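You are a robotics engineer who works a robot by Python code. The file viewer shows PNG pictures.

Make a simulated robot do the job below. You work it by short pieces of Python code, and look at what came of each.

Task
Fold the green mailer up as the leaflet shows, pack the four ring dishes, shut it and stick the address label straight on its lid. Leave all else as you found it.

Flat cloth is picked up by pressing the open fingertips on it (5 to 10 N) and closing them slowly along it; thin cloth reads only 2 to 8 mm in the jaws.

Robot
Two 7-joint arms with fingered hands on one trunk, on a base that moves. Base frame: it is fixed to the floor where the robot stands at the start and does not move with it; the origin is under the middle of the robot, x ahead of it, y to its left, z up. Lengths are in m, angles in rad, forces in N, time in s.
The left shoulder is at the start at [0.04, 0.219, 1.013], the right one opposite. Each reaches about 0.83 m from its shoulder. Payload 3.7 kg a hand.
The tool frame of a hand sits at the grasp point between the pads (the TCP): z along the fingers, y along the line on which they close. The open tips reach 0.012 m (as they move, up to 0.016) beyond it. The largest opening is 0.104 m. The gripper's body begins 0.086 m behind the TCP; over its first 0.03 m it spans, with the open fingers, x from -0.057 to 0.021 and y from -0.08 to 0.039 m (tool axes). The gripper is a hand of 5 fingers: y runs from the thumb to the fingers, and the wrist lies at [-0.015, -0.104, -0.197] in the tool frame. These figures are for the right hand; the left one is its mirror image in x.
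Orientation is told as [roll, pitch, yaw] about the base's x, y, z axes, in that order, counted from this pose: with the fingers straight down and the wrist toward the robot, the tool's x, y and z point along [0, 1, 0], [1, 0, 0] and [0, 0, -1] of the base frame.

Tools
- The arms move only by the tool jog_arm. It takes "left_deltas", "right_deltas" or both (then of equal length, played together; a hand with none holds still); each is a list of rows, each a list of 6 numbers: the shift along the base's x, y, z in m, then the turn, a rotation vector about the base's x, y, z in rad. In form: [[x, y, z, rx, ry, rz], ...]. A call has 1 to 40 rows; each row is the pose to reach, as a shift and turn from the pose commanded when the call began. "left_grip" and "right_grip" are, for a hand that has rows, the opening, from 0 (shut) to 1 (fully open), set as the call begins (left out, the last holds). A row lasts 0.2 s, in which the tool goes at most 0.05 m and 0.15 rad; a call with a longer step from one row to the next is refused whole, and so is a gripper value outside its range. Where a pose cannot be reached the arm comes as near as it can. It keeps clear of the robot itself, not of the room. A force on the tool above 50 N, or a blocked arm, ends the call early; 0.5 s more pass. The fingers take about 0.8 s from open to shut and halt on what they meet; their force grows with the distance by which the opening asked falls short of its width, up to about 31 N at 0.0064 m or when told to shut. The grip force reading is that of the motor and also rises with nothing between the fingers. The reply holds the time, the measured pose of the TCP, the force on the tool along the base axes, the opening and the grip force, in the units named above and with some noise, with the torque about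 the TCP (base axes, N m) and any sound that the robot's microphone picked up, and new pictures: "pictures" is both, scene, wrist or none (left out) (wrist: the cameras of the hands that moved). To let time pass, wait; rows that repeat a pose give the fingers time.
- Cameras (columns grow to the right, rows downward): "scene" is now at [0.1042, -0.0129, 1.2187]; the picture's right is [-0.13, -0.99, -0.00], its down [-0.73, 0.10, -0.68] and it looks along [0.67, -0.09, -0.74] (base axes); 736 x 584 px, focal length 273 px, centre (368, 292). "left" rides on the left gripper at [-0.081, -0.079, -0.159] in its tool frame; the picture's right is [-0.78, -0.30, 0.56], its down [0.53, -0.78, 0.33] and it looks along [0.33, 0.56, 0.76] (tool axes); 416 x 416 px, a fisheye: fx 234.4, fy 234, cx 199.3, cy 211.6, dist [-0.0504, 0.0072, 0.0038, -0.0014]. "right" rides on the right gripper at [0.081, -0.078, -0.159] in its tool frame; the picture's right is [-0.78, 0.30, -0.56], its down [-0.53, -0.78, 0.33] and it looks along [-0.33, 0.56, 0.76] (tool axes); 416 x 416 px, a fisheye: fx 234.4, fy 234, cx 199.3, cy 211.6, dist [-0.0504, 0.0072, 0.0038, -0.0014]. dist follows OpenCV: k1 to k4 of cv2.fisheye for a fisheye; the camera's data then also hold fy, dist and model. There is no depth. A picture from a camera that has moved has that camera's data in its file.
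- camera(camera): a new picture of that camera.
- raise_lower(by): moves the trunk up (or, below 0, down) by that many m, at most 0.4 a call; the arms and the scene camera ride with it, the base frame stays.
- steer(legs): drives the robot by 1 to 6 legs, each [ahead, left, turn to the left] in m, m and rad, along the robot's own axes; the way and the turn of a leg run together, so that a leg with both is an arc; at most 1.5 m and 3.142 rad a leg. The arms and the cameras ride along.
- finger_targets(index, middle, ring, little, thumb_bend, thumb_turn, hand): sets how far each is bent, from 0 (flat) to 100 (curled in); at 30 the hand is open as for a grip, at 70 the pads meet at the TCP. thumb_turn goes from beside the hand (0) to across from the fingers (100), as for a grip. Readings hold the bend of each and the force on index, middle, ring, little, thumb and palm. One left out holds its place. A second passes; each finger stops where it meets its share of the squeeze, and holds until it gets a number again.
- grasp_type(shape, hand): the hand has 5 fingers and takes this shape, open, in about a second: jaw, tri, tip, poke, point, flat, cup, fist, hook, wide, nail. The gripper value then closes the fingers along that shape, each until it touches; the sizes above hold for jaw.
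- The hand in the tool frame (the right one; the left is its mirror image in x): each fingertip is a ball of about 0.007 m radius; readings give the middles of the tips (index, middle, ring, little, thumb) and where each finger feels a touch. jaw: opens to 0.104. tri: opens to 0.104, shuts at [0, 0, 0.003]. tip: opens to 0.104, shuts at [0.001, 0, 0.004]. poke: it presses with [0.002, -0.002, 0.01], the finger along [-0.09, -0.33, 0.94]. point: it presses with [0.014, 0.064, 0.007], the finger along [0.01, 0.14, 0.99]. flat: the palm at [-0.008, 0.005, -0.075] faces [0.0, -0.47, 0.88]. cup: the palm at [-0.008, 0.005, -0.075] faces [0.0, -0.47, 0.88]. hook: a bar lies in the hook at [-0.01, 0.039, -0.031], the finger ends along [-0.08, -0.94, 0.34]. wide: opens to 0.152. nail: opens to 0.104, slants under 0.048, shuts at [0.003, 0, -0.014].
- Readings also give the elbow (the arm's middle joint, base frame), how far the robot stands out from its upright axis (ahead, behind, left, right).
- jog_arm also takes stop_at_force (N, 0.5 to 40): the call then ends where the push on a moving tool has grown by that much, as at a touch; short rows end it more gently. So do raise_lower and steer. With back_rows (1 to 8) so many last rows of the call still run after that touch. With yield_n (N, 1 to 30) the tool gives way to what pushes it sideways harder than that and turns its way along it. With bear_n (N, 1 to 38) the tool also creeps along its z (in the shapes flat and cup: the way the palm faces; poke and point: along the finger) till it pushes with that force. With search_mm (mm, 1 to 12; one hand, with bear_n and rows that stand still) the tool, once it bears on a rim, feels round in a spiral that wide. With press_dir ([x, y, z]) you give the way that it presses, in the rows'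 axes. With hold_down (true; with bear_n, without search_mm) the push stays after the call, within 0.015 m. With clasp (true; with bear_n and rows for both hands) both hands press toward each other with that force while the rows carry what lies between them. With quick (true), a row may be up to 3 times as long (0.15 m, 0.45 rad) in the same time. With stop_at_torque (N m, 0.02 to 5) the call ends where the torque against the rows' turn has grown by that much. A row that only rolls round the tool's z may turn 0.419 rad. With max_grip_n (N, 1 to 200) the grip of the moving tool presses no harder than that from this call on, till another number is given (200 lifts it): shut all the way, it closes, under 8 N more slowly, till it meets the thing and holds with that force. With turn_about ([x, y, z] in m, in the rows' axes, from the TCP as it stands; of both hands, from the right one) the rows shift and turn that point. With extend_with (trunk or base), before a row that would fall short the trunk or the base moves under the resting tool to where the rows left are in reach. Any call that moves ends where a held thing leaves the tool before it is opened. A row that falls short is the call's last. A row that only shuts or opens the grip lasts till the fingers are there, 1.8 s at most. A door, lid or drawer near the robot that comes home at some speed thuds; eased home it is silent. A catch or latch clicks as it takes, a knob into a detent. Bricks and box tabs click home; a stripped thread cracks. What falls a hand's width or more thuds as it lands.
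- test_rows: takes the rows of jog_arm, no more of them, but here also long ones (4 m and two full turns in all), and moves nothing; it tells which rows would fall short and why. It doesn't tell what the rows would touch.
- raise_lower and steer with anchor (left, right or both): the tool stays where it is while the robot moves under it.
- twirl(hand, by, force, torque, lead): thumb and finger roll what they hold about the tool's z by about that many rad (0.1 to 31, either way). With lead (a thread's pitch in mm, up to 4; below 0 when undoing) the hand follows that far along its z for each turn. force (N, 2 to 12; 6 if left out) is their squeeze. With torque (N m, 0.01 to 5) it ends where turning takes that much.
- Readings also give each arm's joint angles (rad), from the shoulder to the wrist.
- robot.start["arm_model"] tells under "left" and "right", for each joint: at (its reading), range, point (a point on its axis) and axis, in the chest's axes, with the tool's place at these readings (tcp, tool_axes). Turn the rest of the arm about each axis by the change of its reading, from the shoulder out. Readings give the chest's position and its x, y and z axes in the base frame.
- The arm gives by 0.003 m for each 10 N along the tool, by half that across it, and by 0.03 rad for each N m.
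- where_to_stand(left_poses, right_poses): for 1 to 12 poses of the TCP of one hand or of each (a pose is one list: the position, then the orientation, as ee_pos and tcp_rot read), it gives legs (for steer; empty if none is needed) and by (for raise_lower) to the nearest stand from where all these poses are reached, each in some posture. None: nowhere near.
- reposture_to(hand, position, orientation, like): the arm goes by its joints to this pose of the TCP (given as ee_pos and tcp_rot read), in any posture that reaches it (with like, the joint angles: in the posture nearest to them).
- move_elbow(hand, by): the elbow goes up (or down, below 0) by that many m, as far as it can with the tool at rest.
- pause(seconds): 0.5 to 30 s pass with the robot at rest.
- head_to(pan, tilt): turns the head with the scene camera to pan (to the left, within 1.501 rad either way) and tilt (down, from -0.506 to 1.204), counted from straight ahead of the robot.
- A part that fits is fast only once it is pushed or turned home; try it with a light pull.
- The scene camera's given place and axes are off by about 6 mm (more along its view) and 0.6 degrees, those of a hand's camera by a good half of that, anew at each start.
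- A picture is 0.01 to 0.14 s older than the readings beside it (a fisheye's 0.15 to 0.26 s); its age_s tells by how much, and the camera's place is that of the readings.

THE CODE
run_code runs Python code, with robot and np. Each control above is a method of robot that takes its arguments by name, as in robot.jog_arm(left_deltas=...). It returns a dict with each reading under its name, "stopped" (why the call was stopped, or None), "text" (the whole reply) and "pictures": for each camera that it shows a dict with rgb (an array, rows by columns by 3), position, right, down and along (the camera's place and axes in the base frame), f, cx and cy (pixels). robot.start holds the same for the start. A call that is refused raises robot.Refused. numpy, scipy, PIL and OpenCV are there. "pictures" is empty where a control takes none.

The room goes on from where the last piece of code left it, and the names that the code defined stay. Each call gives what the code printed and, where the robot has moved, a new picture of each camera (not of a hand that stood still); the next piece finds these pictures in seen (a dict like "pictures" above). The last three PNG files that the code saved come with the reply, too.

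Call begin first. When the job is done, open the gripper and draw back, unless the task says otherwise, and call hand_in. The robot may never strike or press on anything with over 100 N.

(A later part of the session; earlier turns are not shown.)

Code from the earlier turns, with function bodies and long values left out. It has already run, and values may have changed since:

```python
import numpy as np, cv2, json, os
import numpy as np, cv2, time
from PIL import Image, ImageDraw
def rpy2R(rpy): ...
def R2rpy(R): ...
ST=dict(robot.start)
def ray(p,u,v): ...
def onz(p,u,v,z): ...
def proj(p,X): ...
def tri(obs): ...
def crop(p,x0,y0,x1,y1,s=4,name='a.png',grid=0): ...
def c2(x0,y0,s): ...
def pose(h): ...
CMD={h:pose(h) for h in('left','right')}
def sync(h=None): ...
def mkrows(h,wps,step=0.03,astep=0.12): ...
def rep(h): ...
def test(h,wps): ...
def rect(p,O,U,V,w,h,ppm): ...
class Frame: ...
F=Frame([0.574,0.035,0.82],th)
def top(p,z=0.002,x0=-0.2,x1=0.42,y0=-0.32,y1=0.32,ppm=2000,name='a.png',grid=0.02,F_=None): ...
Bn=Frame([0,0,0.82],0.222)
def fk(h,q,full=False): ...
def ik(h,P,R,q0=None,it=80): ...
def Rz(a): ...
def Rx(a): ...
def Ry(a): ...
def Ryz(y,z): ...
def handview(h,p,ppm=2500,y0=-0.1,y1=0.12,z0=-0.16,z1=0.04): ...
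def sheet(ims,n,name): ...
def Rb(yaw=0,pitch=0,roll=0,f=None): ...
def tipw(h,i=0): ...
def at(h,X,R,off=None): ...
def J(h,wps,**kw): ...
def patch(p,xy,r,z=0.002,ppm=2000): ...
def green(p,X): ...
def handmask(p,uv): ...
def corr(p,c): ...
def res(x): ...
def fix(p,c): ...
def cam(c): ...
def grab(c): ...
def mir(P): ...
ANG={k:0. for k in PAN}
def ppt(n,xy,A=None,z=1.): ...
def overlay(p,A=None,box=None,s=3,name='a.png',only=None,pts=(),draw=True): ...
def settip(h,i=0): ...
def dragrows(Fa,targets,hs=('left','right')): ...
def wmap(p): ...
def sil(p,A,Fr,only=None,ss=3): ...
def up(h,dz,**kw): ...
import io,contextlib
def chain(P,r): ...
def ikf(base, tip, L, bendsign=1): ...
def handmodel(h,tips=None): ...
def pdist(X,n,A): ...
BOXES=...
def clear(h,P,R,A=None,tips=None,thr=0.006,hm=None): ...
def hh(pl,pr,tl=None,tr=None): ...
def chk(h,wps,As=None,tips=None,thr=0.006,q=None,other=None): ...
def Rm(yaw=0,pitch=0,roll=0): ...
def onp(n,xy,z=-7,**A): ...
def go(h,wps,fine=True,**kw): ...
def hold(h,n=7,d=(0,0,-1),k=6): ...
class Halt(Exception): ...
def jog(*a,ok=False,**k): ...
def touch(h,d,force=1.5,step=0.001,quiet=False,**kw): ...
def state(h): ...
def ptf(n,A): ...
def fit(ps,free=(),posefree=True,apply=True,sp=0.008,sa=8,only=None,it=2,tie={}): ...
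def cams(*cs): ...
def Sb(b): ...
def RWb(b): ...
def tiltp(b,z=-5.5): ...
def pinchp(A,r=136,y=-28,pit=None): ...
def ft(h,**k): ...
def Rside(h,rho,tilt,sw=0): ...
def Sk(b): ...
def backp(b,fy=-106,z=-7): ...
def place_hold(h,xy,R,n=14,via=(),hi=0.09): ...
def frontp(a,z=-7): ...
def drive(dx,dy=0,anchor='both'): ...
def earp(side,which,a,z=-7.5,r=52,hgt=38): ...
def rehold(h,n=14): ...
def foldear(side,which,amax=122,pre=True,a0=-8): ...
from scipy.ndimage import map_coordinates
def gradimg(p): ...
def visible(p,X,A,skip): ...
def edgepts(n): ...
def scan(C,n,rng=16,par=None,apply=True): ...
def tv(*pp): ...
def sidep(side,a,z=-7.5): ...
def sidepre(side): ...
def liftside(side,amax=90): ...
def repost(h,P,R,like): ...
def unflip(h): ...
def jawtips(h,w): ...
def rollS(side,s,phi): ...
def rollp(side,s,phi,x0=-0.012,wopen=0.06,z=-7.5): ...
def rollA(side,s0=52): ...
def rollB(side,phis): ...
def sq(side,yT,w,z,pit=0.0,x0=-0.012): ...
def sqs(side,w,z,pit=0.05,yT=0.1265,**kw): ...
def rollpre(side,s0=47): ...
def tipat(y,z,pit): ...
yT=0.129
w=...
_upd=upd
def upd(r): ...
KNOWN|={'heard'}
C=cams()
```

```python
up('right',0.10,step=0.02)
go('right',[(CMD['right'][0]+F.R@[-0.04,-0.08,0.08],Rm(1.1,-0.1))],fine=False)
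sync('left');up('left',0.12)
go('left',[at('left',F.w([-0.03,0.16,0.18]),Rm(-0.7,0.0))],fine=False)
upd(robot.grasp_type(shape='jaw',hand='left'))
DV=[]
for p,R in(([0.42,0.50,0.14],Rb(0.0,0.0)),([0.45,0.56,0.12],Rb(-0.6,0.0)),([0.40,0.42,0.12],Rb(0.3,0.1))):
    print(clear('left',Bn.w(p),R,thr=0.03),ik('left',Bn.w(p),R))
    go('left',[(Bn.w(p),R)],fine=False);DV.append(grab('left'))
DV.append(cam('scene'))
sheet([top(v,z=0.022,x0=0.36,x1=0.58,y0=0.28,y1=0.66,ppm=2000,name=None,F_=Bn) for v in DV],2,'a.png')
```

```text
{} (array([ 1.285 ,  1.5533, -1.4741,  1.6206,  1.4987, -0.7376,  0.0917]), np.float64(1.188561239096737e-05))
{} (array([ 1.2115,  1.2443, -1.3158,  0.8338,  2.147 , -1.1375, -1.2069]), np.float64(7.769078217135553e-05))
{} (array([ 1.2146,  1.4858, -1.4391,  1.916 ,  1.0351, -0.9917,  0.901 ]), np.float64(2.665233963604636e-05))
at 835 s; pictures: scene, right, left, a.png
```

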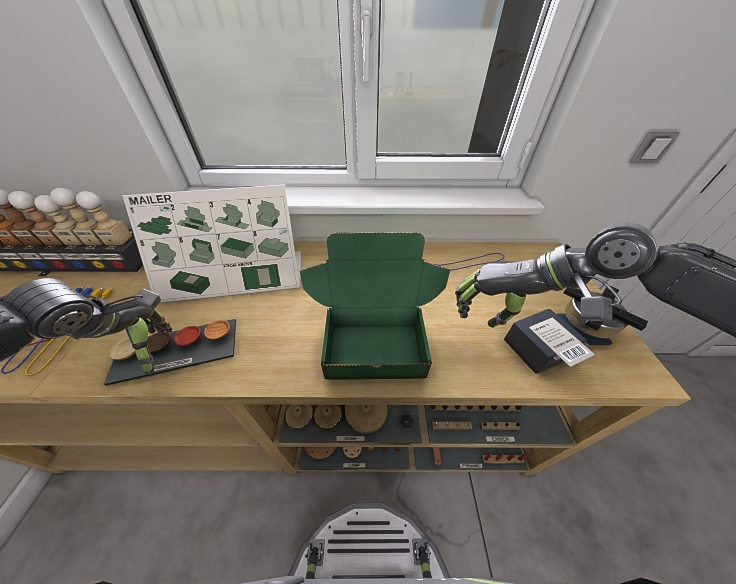

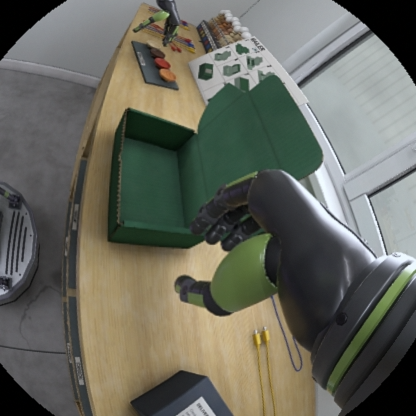

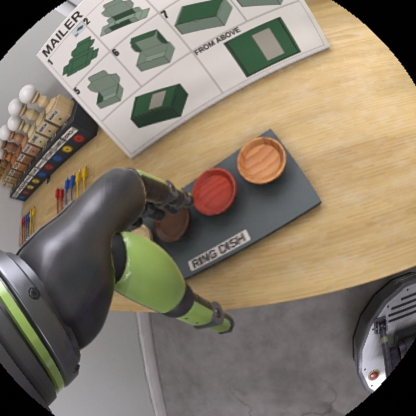

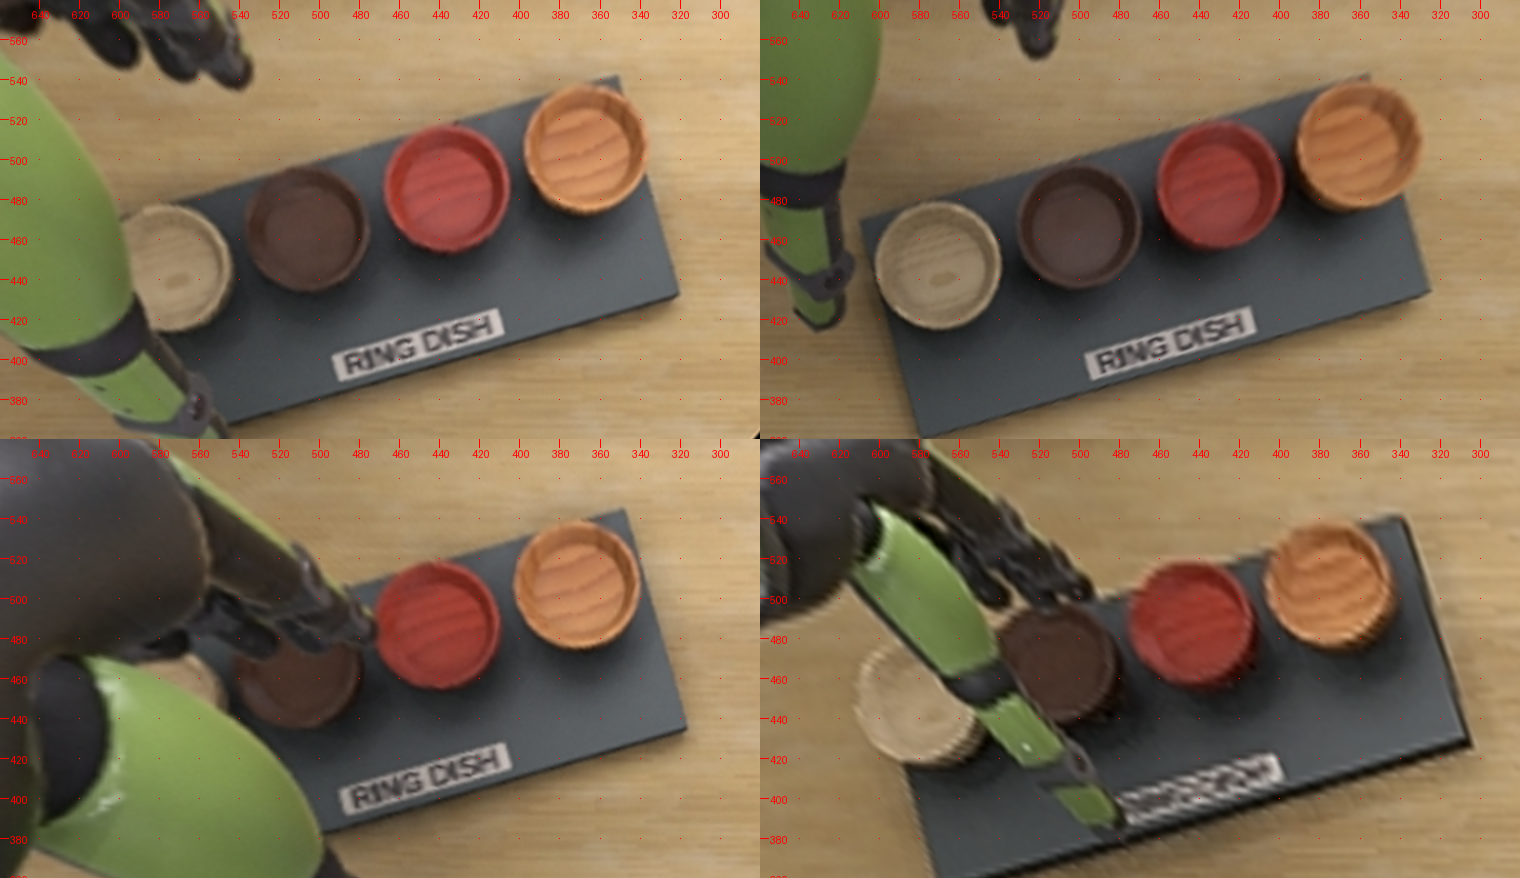

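```python
R=Rb(0.15,-0.9);P=Bn.w([0.395,0.43,0.075])
print(clear('left',P,R,thr=0.03),ik('left',P,R))
go('left',[(Bn.w([0.39,0.42,0.12]),Rb(0.2,-0.4)),(P,R)],fine=False);v=grab('left');DV.append(v);print(Bn.l(v['position']))
sheet([top(v_,z=0.030,x0=0.40,x1=0.56,y0=0.32,y1=0.62,ppm=2500,name=None,F_=Bn) for v_ in DV[:4]],2,'a.png')
cb=Bn.l(v['position']);d=np.array([0.505,0.368,0])-cb;d[2]=0;d/=np.linalg.norm(d);u=np.array([d[1],-d[0],0])
Image.fromarray(rect(v,Bn.w(np.array([0.505,0.368,0.05])-u*0.06),Bn.R@u,np.array([0,0,-1.]),0.12,0.07,8000)).save('b.png')
```

```text
{'thumb/bench': 20, 'thumb/tray': 13} (array([ 0.9049,  1.4445, -1.9612,  1.8604, -1.1551, -1.1634,  2.623 ]), np.float64(2.5833635734434373e-05))
[0.2385 0.3256 0.1134]
at 838 s; pictures: scene, left, a.png, b.png
```

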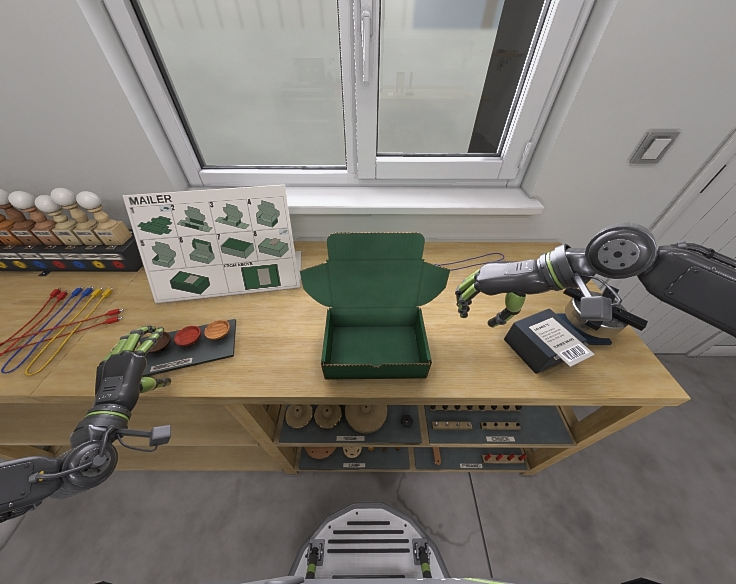

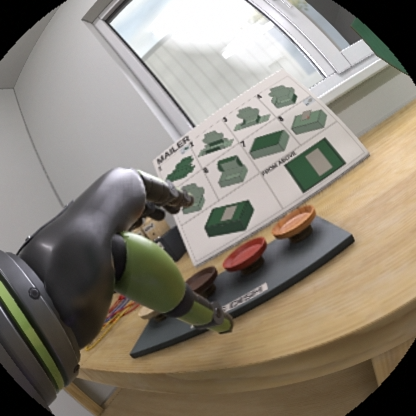

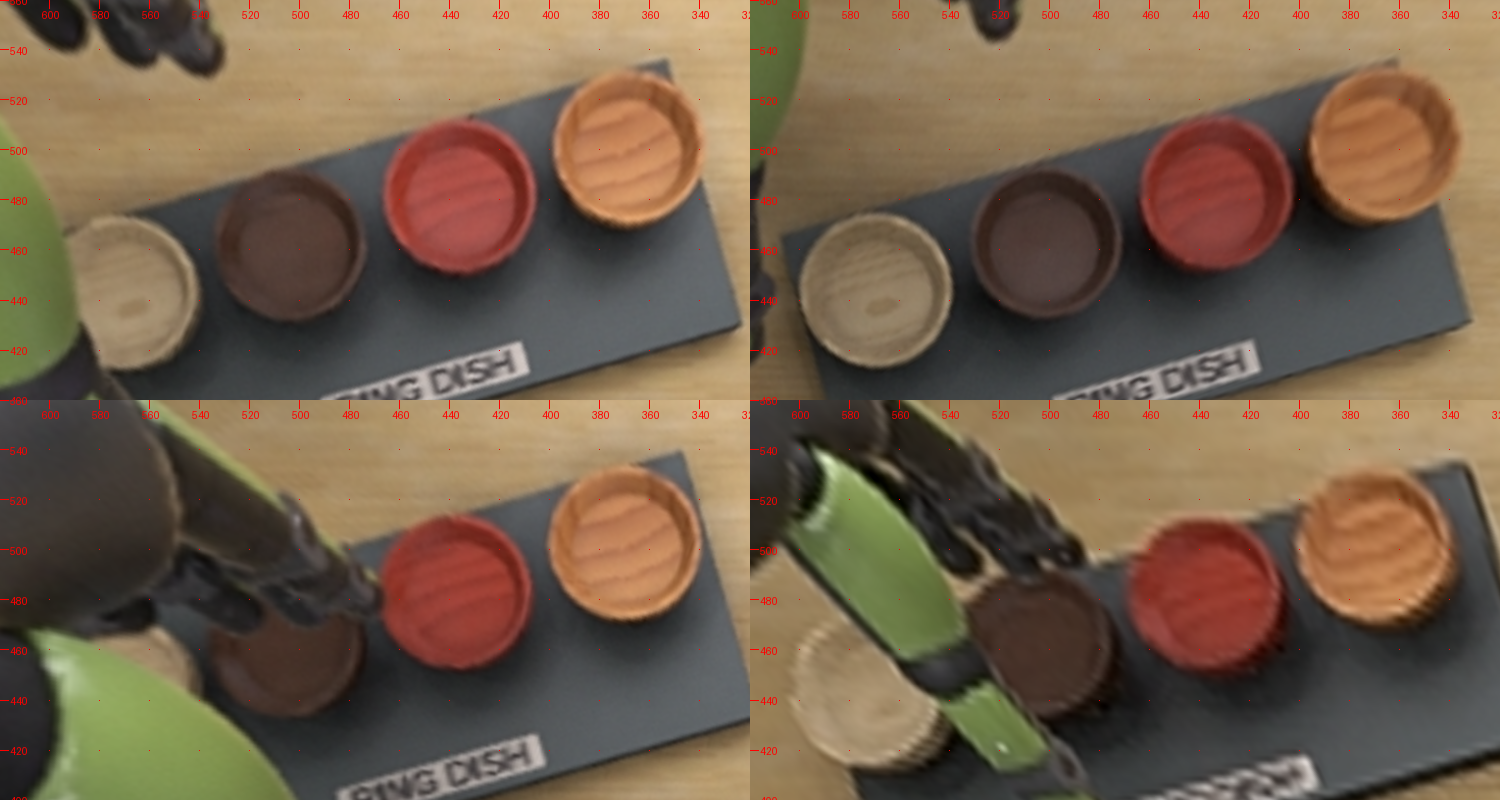

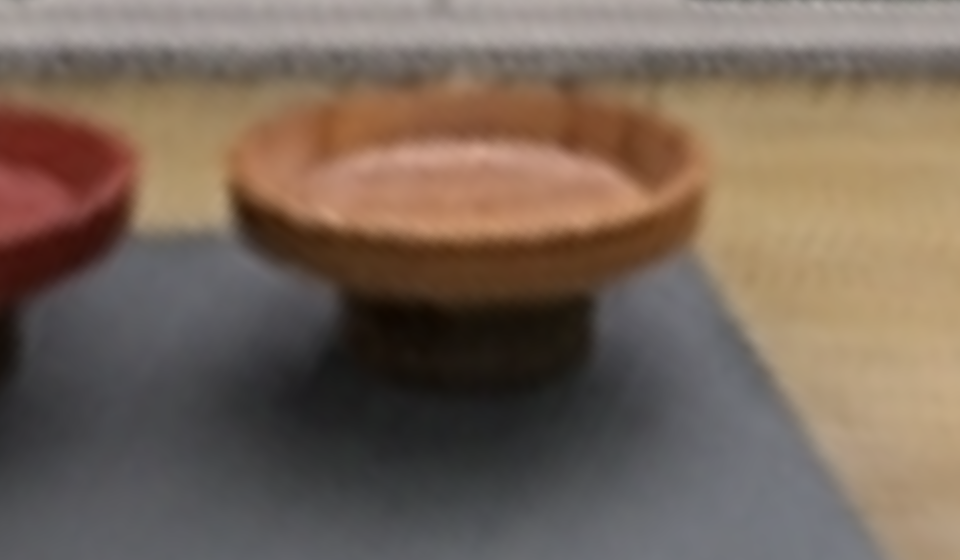

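```python
DISH={'orange':(0.501,0.3685),'red':(0.482,0.436),'brown':(0.462,0.5035),'pale':(0.443,0.5705)}
BOXES['tray']=([0.36,0.31,0],[0.55,0.62,0.008])
RG=Rb(0.28,0.0)
go('left',[(Bn.w([0.41,0.42,0.12]),Rb(0.2,-0.4)),(Bn.w([0.501,0.3685,0.11]),RG)],fine=False)
upd(robot.grasp_type(shape='tri',hand='left'))
J('left',[(None,None)],g=0.78,hold=6,quiet=True,max_grip_n=6)
print(ST['left_fingertips'],ST['left_gripper_width'],ST['left_joint angles'])
def dpose(xy,z): return (Bn.w([*xy,z])-RG@np.array([0.0015,0,0]),RG)
go('left',[dpose(DISH['orange'],0.06)])
v=grab('left')
def circ(c,r=0.03): return [c+r*np.array([np.cos(a),np.sin(a),0]) for a in np.linspace(0,2*np.pi,24)]
overlay(v,s=2,draw=False,pts=circ(Bn.w([*DISH['orange'],0.0305]))+circ(Bn.w([*DISH['red'],0.0305]))+[tipw('left',i) for i in(0,1,4)]);
```

```text
[[-0.0075, 0.0471, 0.0043], [0.009, 0.047, 0.0038], [0.0251, -0.0066, -0.0547], [0.0371, -0.0077, -0.0607], [0.0006, -0.0482, 0.0039]] 0.081 [1.265, 1.178, -1.478, 1.695, 0.888, -0.981, 1.016]
at 849 s; pictures: scene, left, a.png
```

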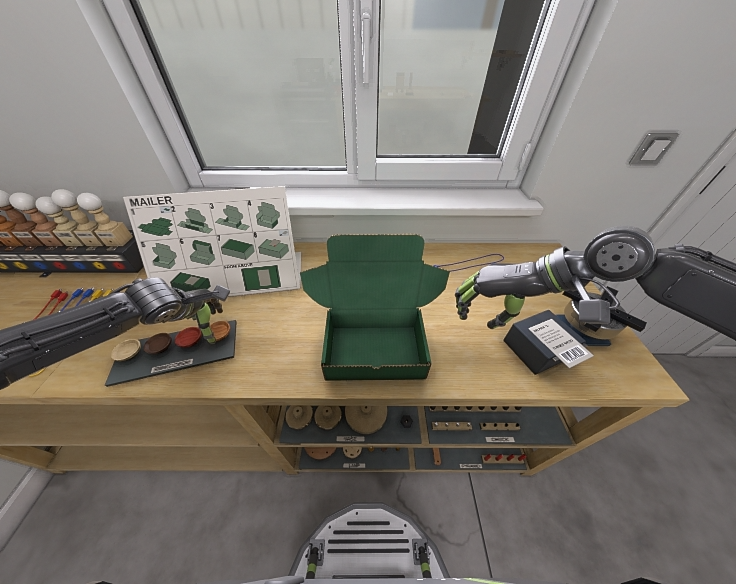

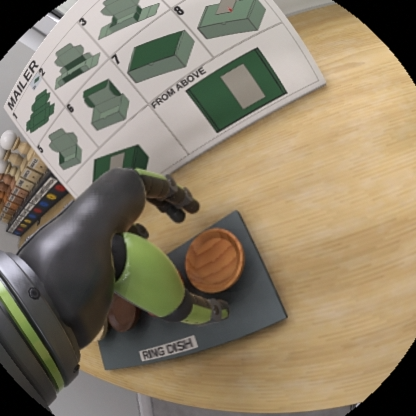

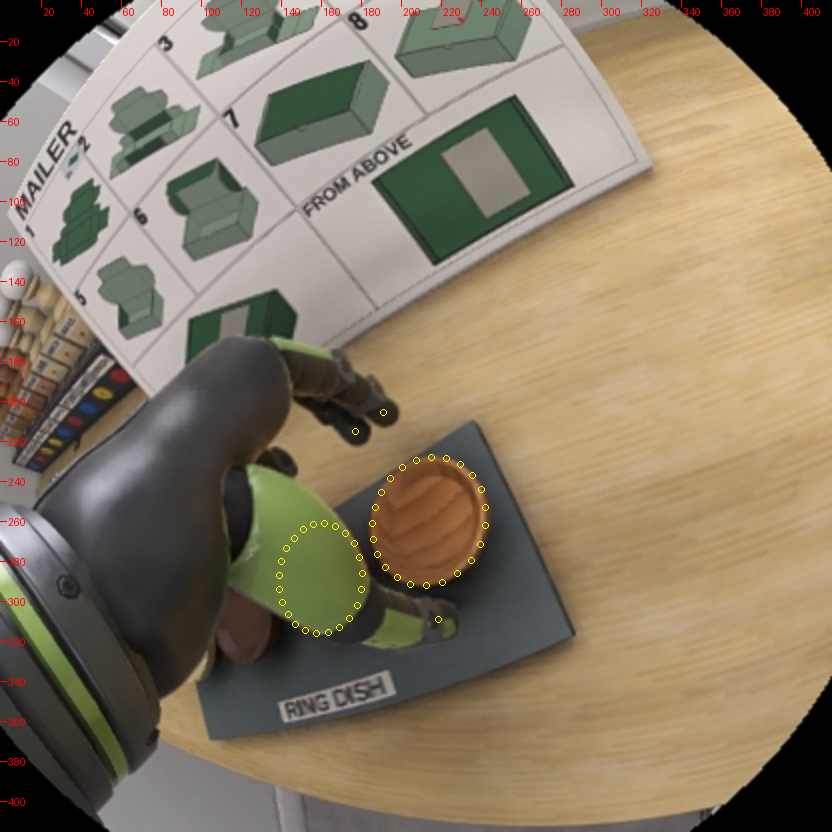

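```python
LV=v
def pick(name):
    xy=DISH[name]
    J('left',[dpose(xy,0.0285)],step=0.006,quiet=True,stop_at_force=4,hold=1)
    zt=Bn.l(pose('left')[0])[2]
    J('left',[(None,None)],g=0.0,hold=7,quiet=True,max_grip_n=6)
    print(name,'z',round(zt,4),'w',ST['left_gripper_width'],ST['left_finger forces'],[t for t in ST.get('left_touch',[]) if t],ST['left_mean force'])
    if not 0.052<ST['left_gripper_width']<0.066: raise Halt('grip')
    J('left',[dpose(xy,0.045)],step=0.004,quiet=True)
    J('left',[dpose(xy,0.13)],step=0.015,quiet=True,hold=3)
    print('lifted w',ST['left_gripper_width'],ST['left_finger forces'],ST['left_mean force'])
pick('orange')
C=cams();fit([C[0],C[2]],free=['back','lid'])
RP=Rm(-np.pi/2,0)
def ppose(xy,z): return (F.w([*xy,z])-RP@np.array([0.0015,0,0]),RP)
def carry(xy): return [(Bn.w([0.44,0.25,0.15]),Rb(-0.6,0)),ppose((-0.015,0.10),0.15),ppose((-0.015,xy[1]),0.15),ppose(xy,0.11)]
for xy in((0.010,-0.04),(0.010,0.052)):
    chk('left',carry(xy)+[ppose(xy,0.025)],thr=0.012,other=CMD['right'])
overlay(C[1],s=2,draw=False,pts=circ(pose('left')[0]+RG@[0.0015,0,-0.002]));
```

```text
orange z 0.0267 w 0.0368 [3.8, 0.9, 0.3, 0.1, 4.2, 0.1] [[-0.0097, 0.032, -0.0139], [0.0069, 0.014, 0.0043], [0.0238, 0.0174, -0.0311], [0.0002, -0.0229, -0.0063]] [0.36, 0.18, 0.09]
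Traceback (most recent call last):
  File "code85", line 13, in <module>
    pick('orange')
    ~~~~^^^^^^^^^^
  File "code85", line 9, in pick
    if not 0.052<ST['left_gripper_width']<0.066: raise Halt('grip')
                                                 ^^^^^^^^^^^^^^^^^^
Halt: grip
at 853 s; pictures: scene, left
```

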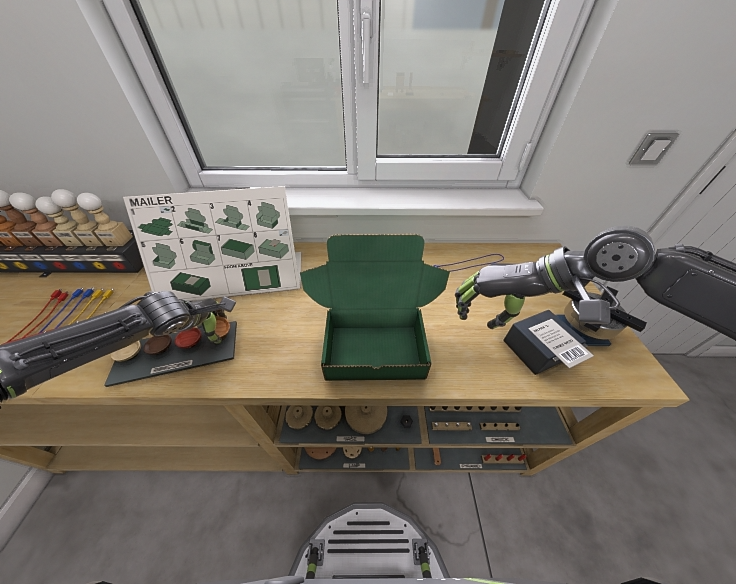

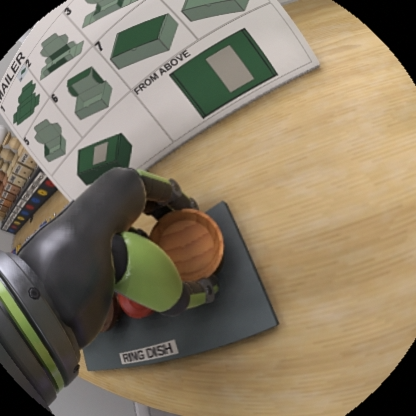

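```python
a=crop(cam('left'),120,170,280,330,4,'t.png');os.remove('t.png')
for w in(0.041,0.046,0.051,0.056,0.061,0.067,0.081):
    J('left',[(None,None)],g=w/0.104,hold=3,quiet=True);print(ST['left_gripper_width'],ST['left_finger forces'])
v=grab('left')
b=overlay(v,box=(120,170,280,330),s=4,draw=False,name=None,pts=circ(Bn.w([*DISH['orange'],0.0305]))+[tipw('left',i) for i in(0,1,4)])
sheet([a,b],2,'a.png');print([Bn.l(tipw('left',i)) for i in(0,1,4)])
```

```text
0.0402 [0.2, 0.0, 0.0, 0.0, 0.1, 0.0]
0.0464 [0.1, 0.1, 0.0, 0.1, 0.0, 0.0]
0.0507 [0.1, 0.0, 0.0, 0.1, 0.0, 0.1]
0.0541 [0.1, 0.0, 0.0, 0.0, 0.0, 0.1]
0.0589 [0.0, 0.1, 0.0, 0.0, 0.1, 0.1]
0.0638 [0.1, 0.0, 0.0, 0.0, 0.0, 0.1]
0.0777 [0.0, 0.0, 0.0, 0.0, 0.1, 0.0]
[array([0.5467, 0.3689, 0.0228]), array([0.5418, 0.386 , 0.0234]), array([0.4535, 0.3514, 0.0247])]
at 862 s; pictures: scene, left, a.png
```

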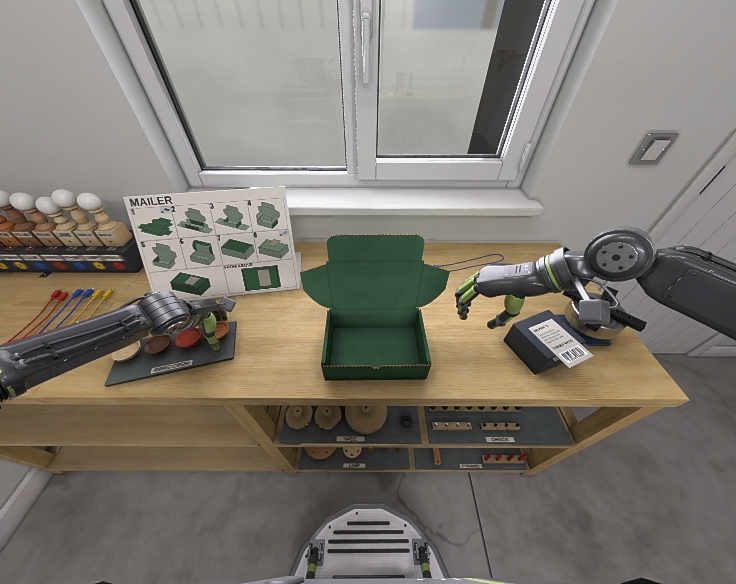

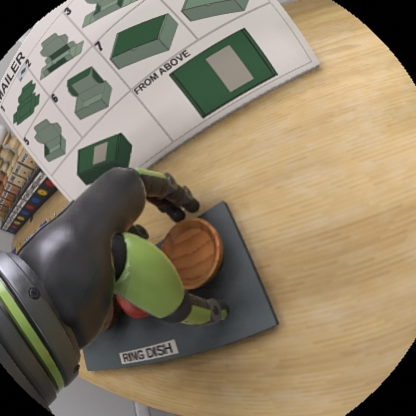

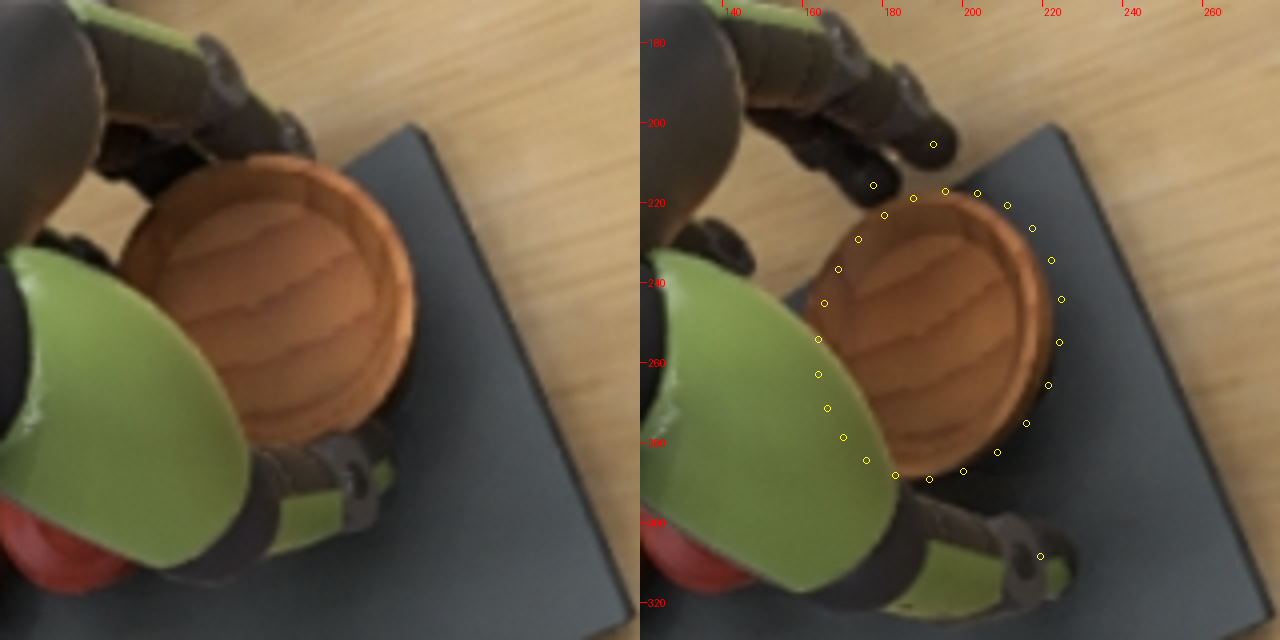

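```python
def findring(v,c0,z=0.0305,r=0.0297,rng=0.012):
    gx,gy=gradimg(v);an=np.linspace(0,2*np.pi,72,endpoint=False);U=np.c_[np.cos(an),np.sin(an),0*an];c0=np.array([c0[0],c0[1],0.819+z])
    vis=visible(v,F.l(c0+r*U),ANG,[]);best=[]
    for dx in np.arange(-rng,rng,0.0007):
        for dy in np.arange(-rng,rng,0.0007):
            c=c0+[dx,dy,0];uv=proj(v,c+r*U);n=proj(v,c+(r+0.001)*U)-uv;n/=np.linalg.norm(n,axis=1)[:,None]
            g=np.stack([map_coordinates(gx[...,k],uv.T[::-1],order=1)*n[:,0]+map_coordinates(gy[...,k],uv.T[::-1],order=1)*n[:,1] for k in range(3)],1)
            best.append(((np.minimum(np.linalg.norm(g,axis=1),0.25)*vis).sum()/max(vis.sum(),1),dx,dy))
    s,dx,dy=max(best);return c0+[dx,dy,0],s
go('left',[dpose(DISH['orange'],0.07)],step=0.01)
v=grab('left');c,s=findring(v,Bn.w([*DISH['orange'],0]));print(Bn.l(c),s)
overlay(v,box=(130,190,290,350),s=4,draw=False,pts=circ(c));
```

```text
[0.5002 0.375  0.0305] 0.20976170038134714
at 866 s; pictures: scene, left, a.png
```

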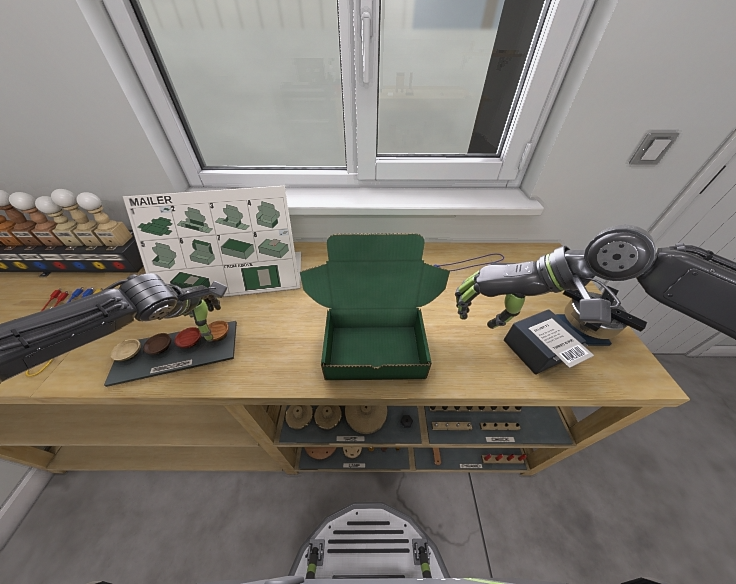

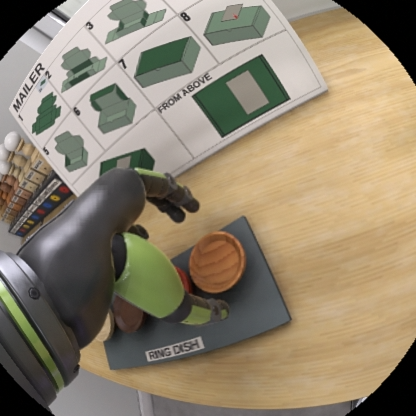

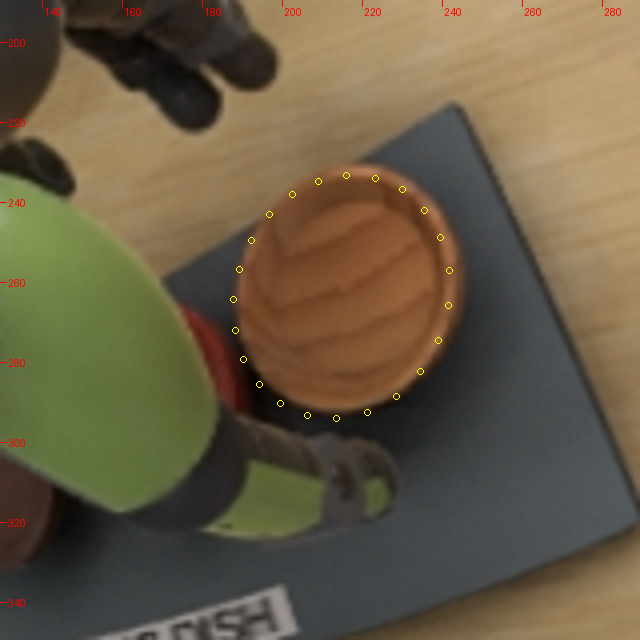

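```python
DISH['orange']=(0.5022,0.3733)
def pick(name,z=0.0312):
    xy=DISH[name]
    go('left',[dpose(xy,0.045)],step=0.008)
    go('left',[dpose(xy,z)],step=0.004)
    J('left',[(None,None)],g=0.064/0.104,hold=3,quiet=True,max_grip_n=6)
    J('left',[(None,None)],g=0.055/0.104,hold=5,quiet=True,max_grip_n=6)
    print(name,'tips z',[round(Bn.l(tipw('left',i))[2],4) for i in(0,1,4)],'w',ST['left_gripper_width'],ST['left_finger forces'],[t for t in ST.get('left_touch',[]) if t],ST['left_mean force'])
    J('left',[(CMD['left'][0]+[0,0,0.012],None)],step=0.003,quiet=True,hold=4)
    print('lifted w',ST['left_gripper_width'],ST['left_finger forces'],[t for t in ST.get('left_touch',[]) if t],ST['left_mean force'])
pick('orange')
v=grab('left')
overlay(v,box=(120,170,280,330),s=4,draw=False,pts=circ(pose('left')[0]+RG@[0.0015,0,0.001]));
```

```text
orange tips z [np.float64(0.0279), np.float64(0.0279), np.float64(0.0298)] w 0.055 [0.8, 0.6, 0.1, 0.0, 1.1, 0.0] [[-0.0065, 0.0294, 0.0024], [0.0084, 0.0301, 0.0031], [0.0003, -0.0272, 0.0017]] [0.1, 0.01, 0.03]
lifted w 0.055 [0.6, 0.6, 0.0, 0.0, 1.2, 0.0] [[-0.0071, 0.0293, 0.0029], [0.0082, 0.0303, 0.0027], [0.0, -0.0277, 0.002]] [0.04, -0.15, 0.01]
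at 876 s; pictures: scene, left, a.png
```

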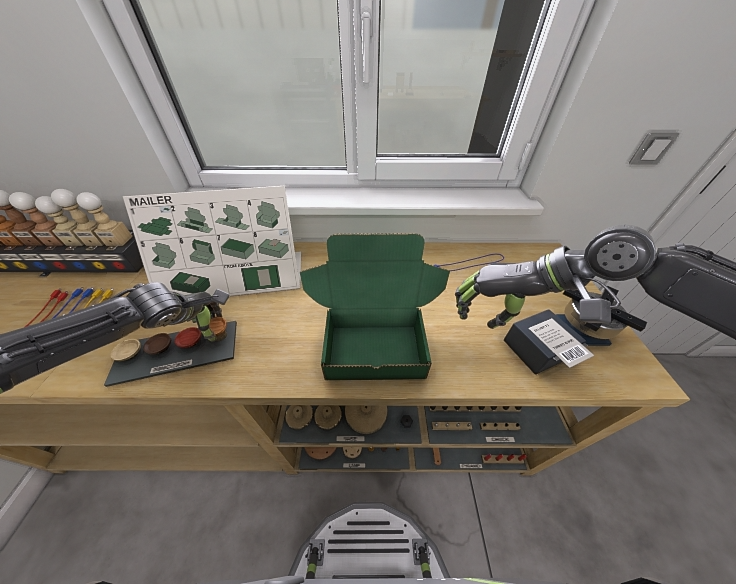

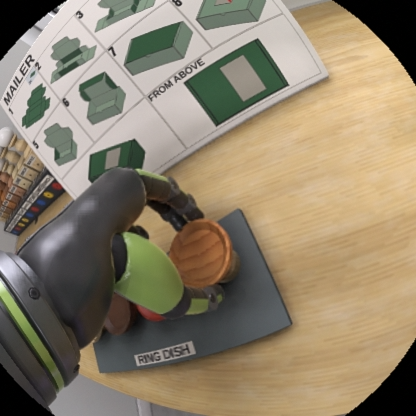

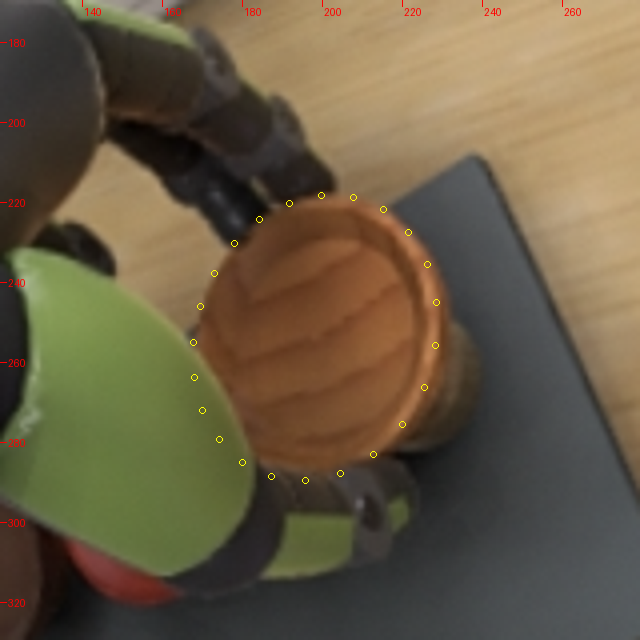

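```python
def held():
    f=ST['left_finger forces']
    if f[4]<0.3: raise Halt('not held %s'%f)
J('left',[dpose(DISH['orange'],0.13)],step=0.012,quiet=True,hold=1);held()
C=cams();fit([C[0],C[2]],free=['back','lid'])
RP=Rm(-np.pi/2,0)
def ppose(xy,z): return (F.w([*xy,z])-RP@np.array([0.0015,0,0]),RP)
def carry(xy): return [(Bn.w([0.44,0.25,0.13]),Rb(-0.6,0)),ppose((-0.015,0.13),0.13),ppose((-0.015,xy[1]),0.12),ppose(xy,0.10)]
for xy in((0.008,-0.04),(0.008,0.05)):
    chk('left',carry(xy)+[ppose(xy,0.016)],thr=0.012,other=CMD['right'])
```

```text
fit: bench [ 0.4576 -0.0393] deg 1.2 {'back': 85.4, 'lid': 2.9}
0 ok [ 1.3  1.2 -1.5  1.9  1.4 -0.8  0.1] {} (0.404, 'cam', 'index')
1 ok [ 1.4  0.8 -1.5  1.6  1.9 -1.  -0.9] {} (0.228, 'middle', 'middle')
2 ok [ 1.4  0.3 -1.6  1.4  1.7 -0.9 -0.6] {} (0.073, 'middle', 'middle')
3 ok [ 1.3  0.3 -1.6  1.3  1.8 -0.9 -0.7] {} (0.086, 'index', 'middle')
4 ok [ 1.2  0.2 -1.6  1.1  1.7 -0.8 -0.8] {'index/base': 3, 'index/bench': 5, 'middle/base': 3, 'middle/ebR': 5, 'middle/inR': 7, 'middle/bench': 5, 'thumb/base': 5, 'thumb/bench': 7} (0.133, 'palm', 'index')
0 ok [ 1.3  1.2 -1.5  1.9  1.4 -0.8  0.1] {} (0.404, 'cam', 'index')
1 ok [ 1.4  0.8 -1.5  1.6  1.9 -1.  -0.9] {} (0.228, 'middle', 'middle')
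2 ok [ 1.4  0.6 -1.5  1.6  1.8 -1.  -0.7] {} (0.154, 'middle', 'middle')
3 ok [ 1.3  0.5 -1.5  1.4  1.8 -1.  -0.8] {} (0.165, 'middle', 'middle')
4 ok [ 1.2  0.4 -1.6  1.3  1.8 -0.9 -0.9] {'index/base': 3, 'index/bench': 5, 'middle/base': 3, 'middle/bench': 5, 'thumb/base': 5, 'thumb/ebL': 10, 'thumb/sideL': 9, 'thumb/stripL': 2, 'thumb/inL': 2, 'thumb/bench': 7} (0.202, 'index', 'middle')
at 878 s; pictures: scene, left
```

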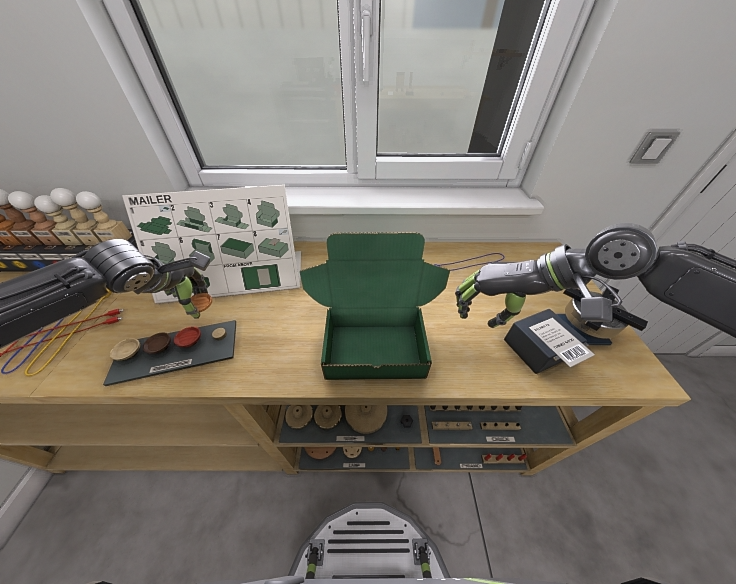

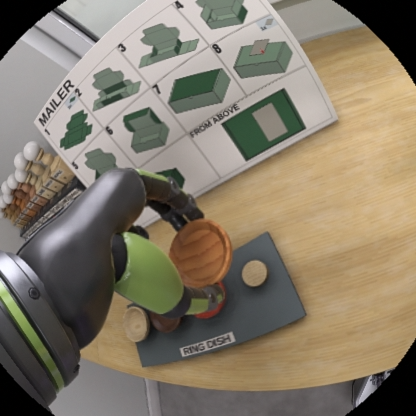

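```python
go('right',[(CMD['right'][0]+F.R@[-0.04,-0.06,0.04],None)],fine=False)
def put(xy):
    go('left',carry(xy),step=0.018,astep=0.09);held()
    go('left',[ppose(xy,0.026)],step=0.008);held()
    with contextlib.redirect_stdout(io.StringIO()): r=touch('left',[0,0,-0.014],force=1.2)
    print('down',r['stopped'] is not None,'TCP',np.round(F.l(pose('left')[0])*1000,1),ST['left_finger forces'])
    J('left',[(CMD['left'][0]+[0,0,0.0008],None)],g=0.065/0.104,hold=5,quiet=True);print(ST['left_finger forces'],ST['left_gripper_width'])
    up('left',0.015,step=0.004)
put((0.012,-0.04))
up('left',0.07,step=0.015)
v=grab('left');overlay(v,s=2,only=['base','back','front'],pts=circ(F.w([0.012,-0.04,0.014])));
```

```text
down True TCP [ 11.3 -38.6  16.2] [0.7, 1.4, 0.0, 0.0, 1.1, 0.0]
[0.0, 0.0, 0.0, 0.0, 0.1, 0.0] 0.0665
at 899 s; pictures: scene, right, left, a.png
```

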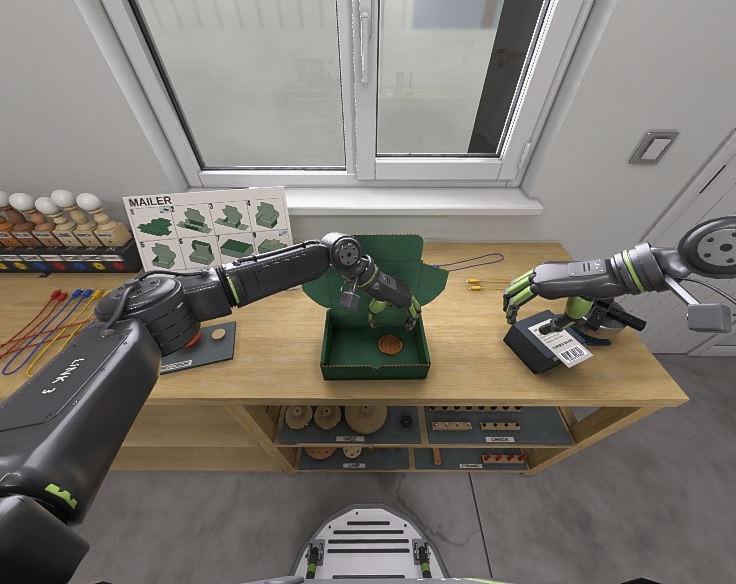

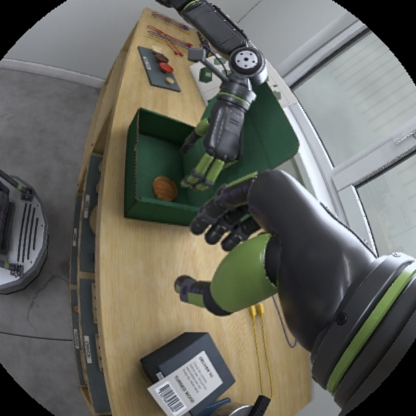

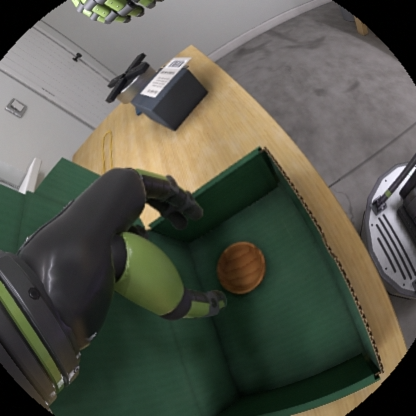

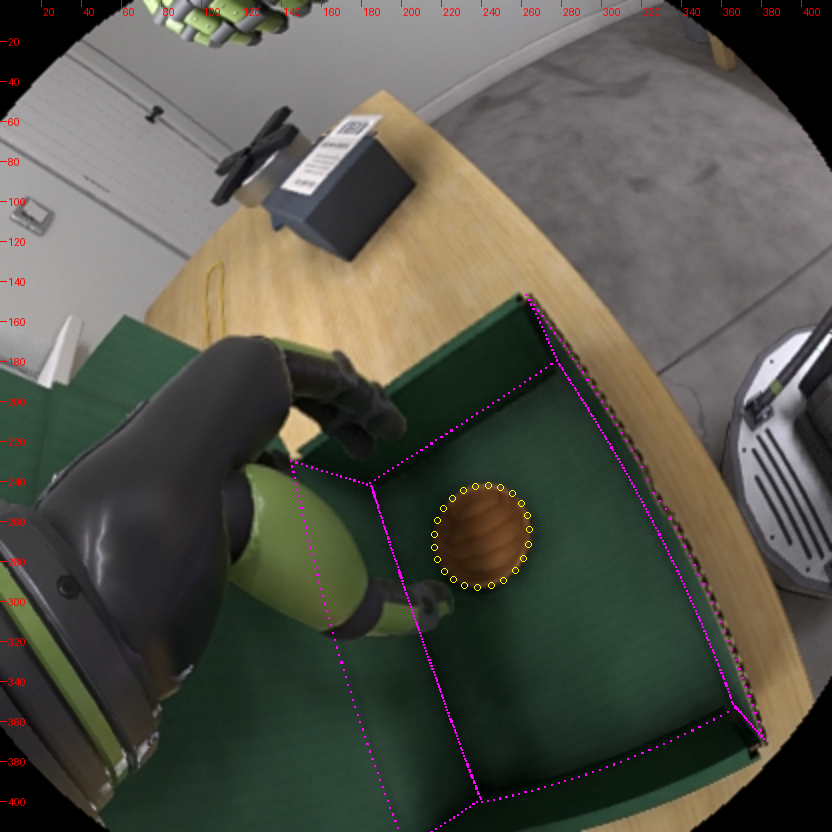

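```python
def nudge(xy,x1=0.041):
    J('left',[(None,None)],g=0.04,hold=6,quiet=True)
    T=np.array(ST['left_fingertips'][1]);T[2]=0
    def pp(x,z): return (F.w([x,xy[1],z])-RP@T,RP)
    c=[clear('left',*pp(x,0.018),thr=0.005) for x in(xy[0]-0.043,x1-0.037)];print(c)
    go('left',[pp(xy[0]-0.043,0.09),pp(xy[0]-0.043,0.018)],step=0.012)
    J('left',[pp(x1-0.0365,0.018)],step=0.003,quiet=True,stop_at_force=3,hold=1)
    J('left',[pp(x1-0.045,0.02),pp(x1-0.045,0.11)],step=0.015,quiet=True)
def fetch(name):
    go('left',[ppose((-0.015,0.04),0.13),ppose((-0.015,0.13),0.14),(Bn.w([0.44,0.27,0.13]),Rb(-0.6,0)),dpose(DISH[name],0.11)],fine=False,g=0.78)
    go('left',[dpose(DISH[name],0.07)],step=0.015)
    v=grab('left')
    return overlay(v,box=(130,190,290,350),s=3,draw=False,name=None,pts=circ(Bn.w([*DISH[name],0.0305])))
nudge((0.012,-0.04))
v=grab('left');a=overlay(v,box=(130,190,290,350),s=3,only=['base','back'],name=None,pts=circ(F.w([0.041,-0.04,0.014])))
b=fetch('red');sheet([a,b],2,'a.png')
```

```text
[{'middle/base': 4}, {'middle/base': 4}]
STOP stopped in row 7 (left hand): the force on the tool changed by as much as was asked 
Traceback (most recent call last):
  File "code91", line 15, in <module>
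    nudge((0.012,-0.04))
    ~~~~~^^^^^^^^^^^^^^^
  File "code91", line 8, in nudge
    J('left',[pp(x1-0.0365,0.018)],step=0.003,quiet=True,stop_at_force=3,hold=1)
    ~^^^^^^^^^^^^^^^^^^^^^^^^^^^^^^^^^^^^^^^^^^^^^^^^^^^^^^^^^^^^^^^^^^^^^^^^^^^
  File "code16", line 15, in J
    return jog(**{'L' if h=='left' else 'R':wps},**({('lg' if h=='left' else 'rg'):g} if g is not None else {}),**kw)
  File "code29", line 8, in jog
    if short or (r['stopped'] and not ok): raise Halt(r['stopped'] or 'short')
                                           ^^^^^^^^^^^^^^^^^^^^^^^^^^^^^^^^^^^
Halt: stopped in row 7 (left hand): the force on the tool changed by as much as was asked; the commanded pose now lies on the row's line, as far along as the tool got
at 908 s; pictures: scene, left
```

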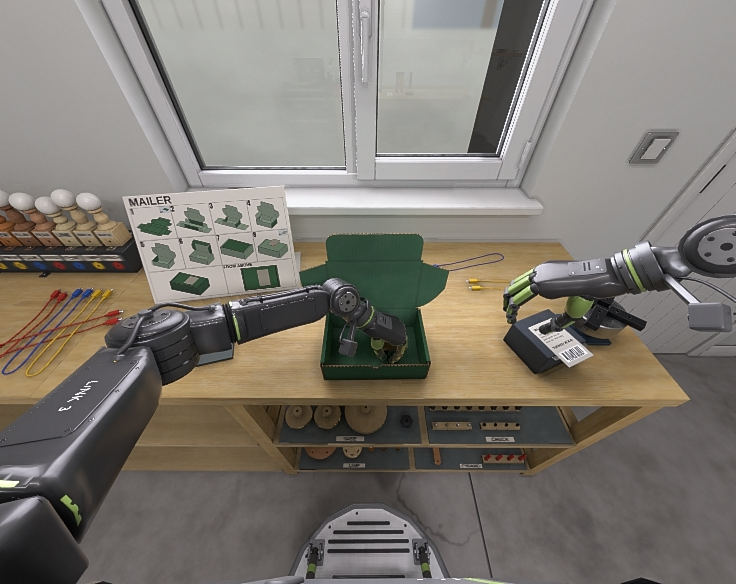

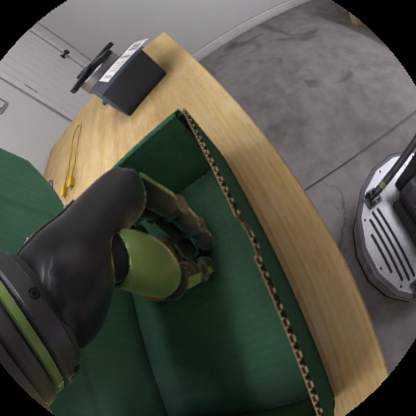

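```python
print(ST['left_contact_force'],ST['left_finger forces'],ST.get('left_touch'),[np.round(F.l(tipw('left',i))*1000) for i in range(5)])
upd(robot.pause(seconds=0.6));state('left')
J('left',[(CMD['left'][0]+F.R@[-0.006,0,0.002],None),(CMD['left'][0]+F.R@[-0.006,0,0.08],None)],step=0.012,quiet=True)
C=cams()
overlay(C[0],box=(300,290,460,400),s=5,only=['base','back'],pts=circ(F.w([0.012,-0.04,0.014])));
```

```text
[-0.4, -0.4, 0.2] [0.4, 0.0, 0.1, 0.0, 0.0, 0.1] [[-0.0055, 0.0109, 0.0123], None, None, None, None] [array([-32., -42.,  12.]), array([-15., -41.,  11.]), array([  1., -25.,  71.]), array([ 13., -25.,  78.]), array([-24., -23.,  12.])]
left tip [-32.4 -41.8  12.1] F [0.2  0.43 1.36] [1.2, 0.0, 0.1, 0.0, 0.7, 0.0] [[-0.0049, 0.0108, 0.0122], [-0.0027, -0.0145, 0.0122]]
at 911 s; pictures: scene, left, a.png
```

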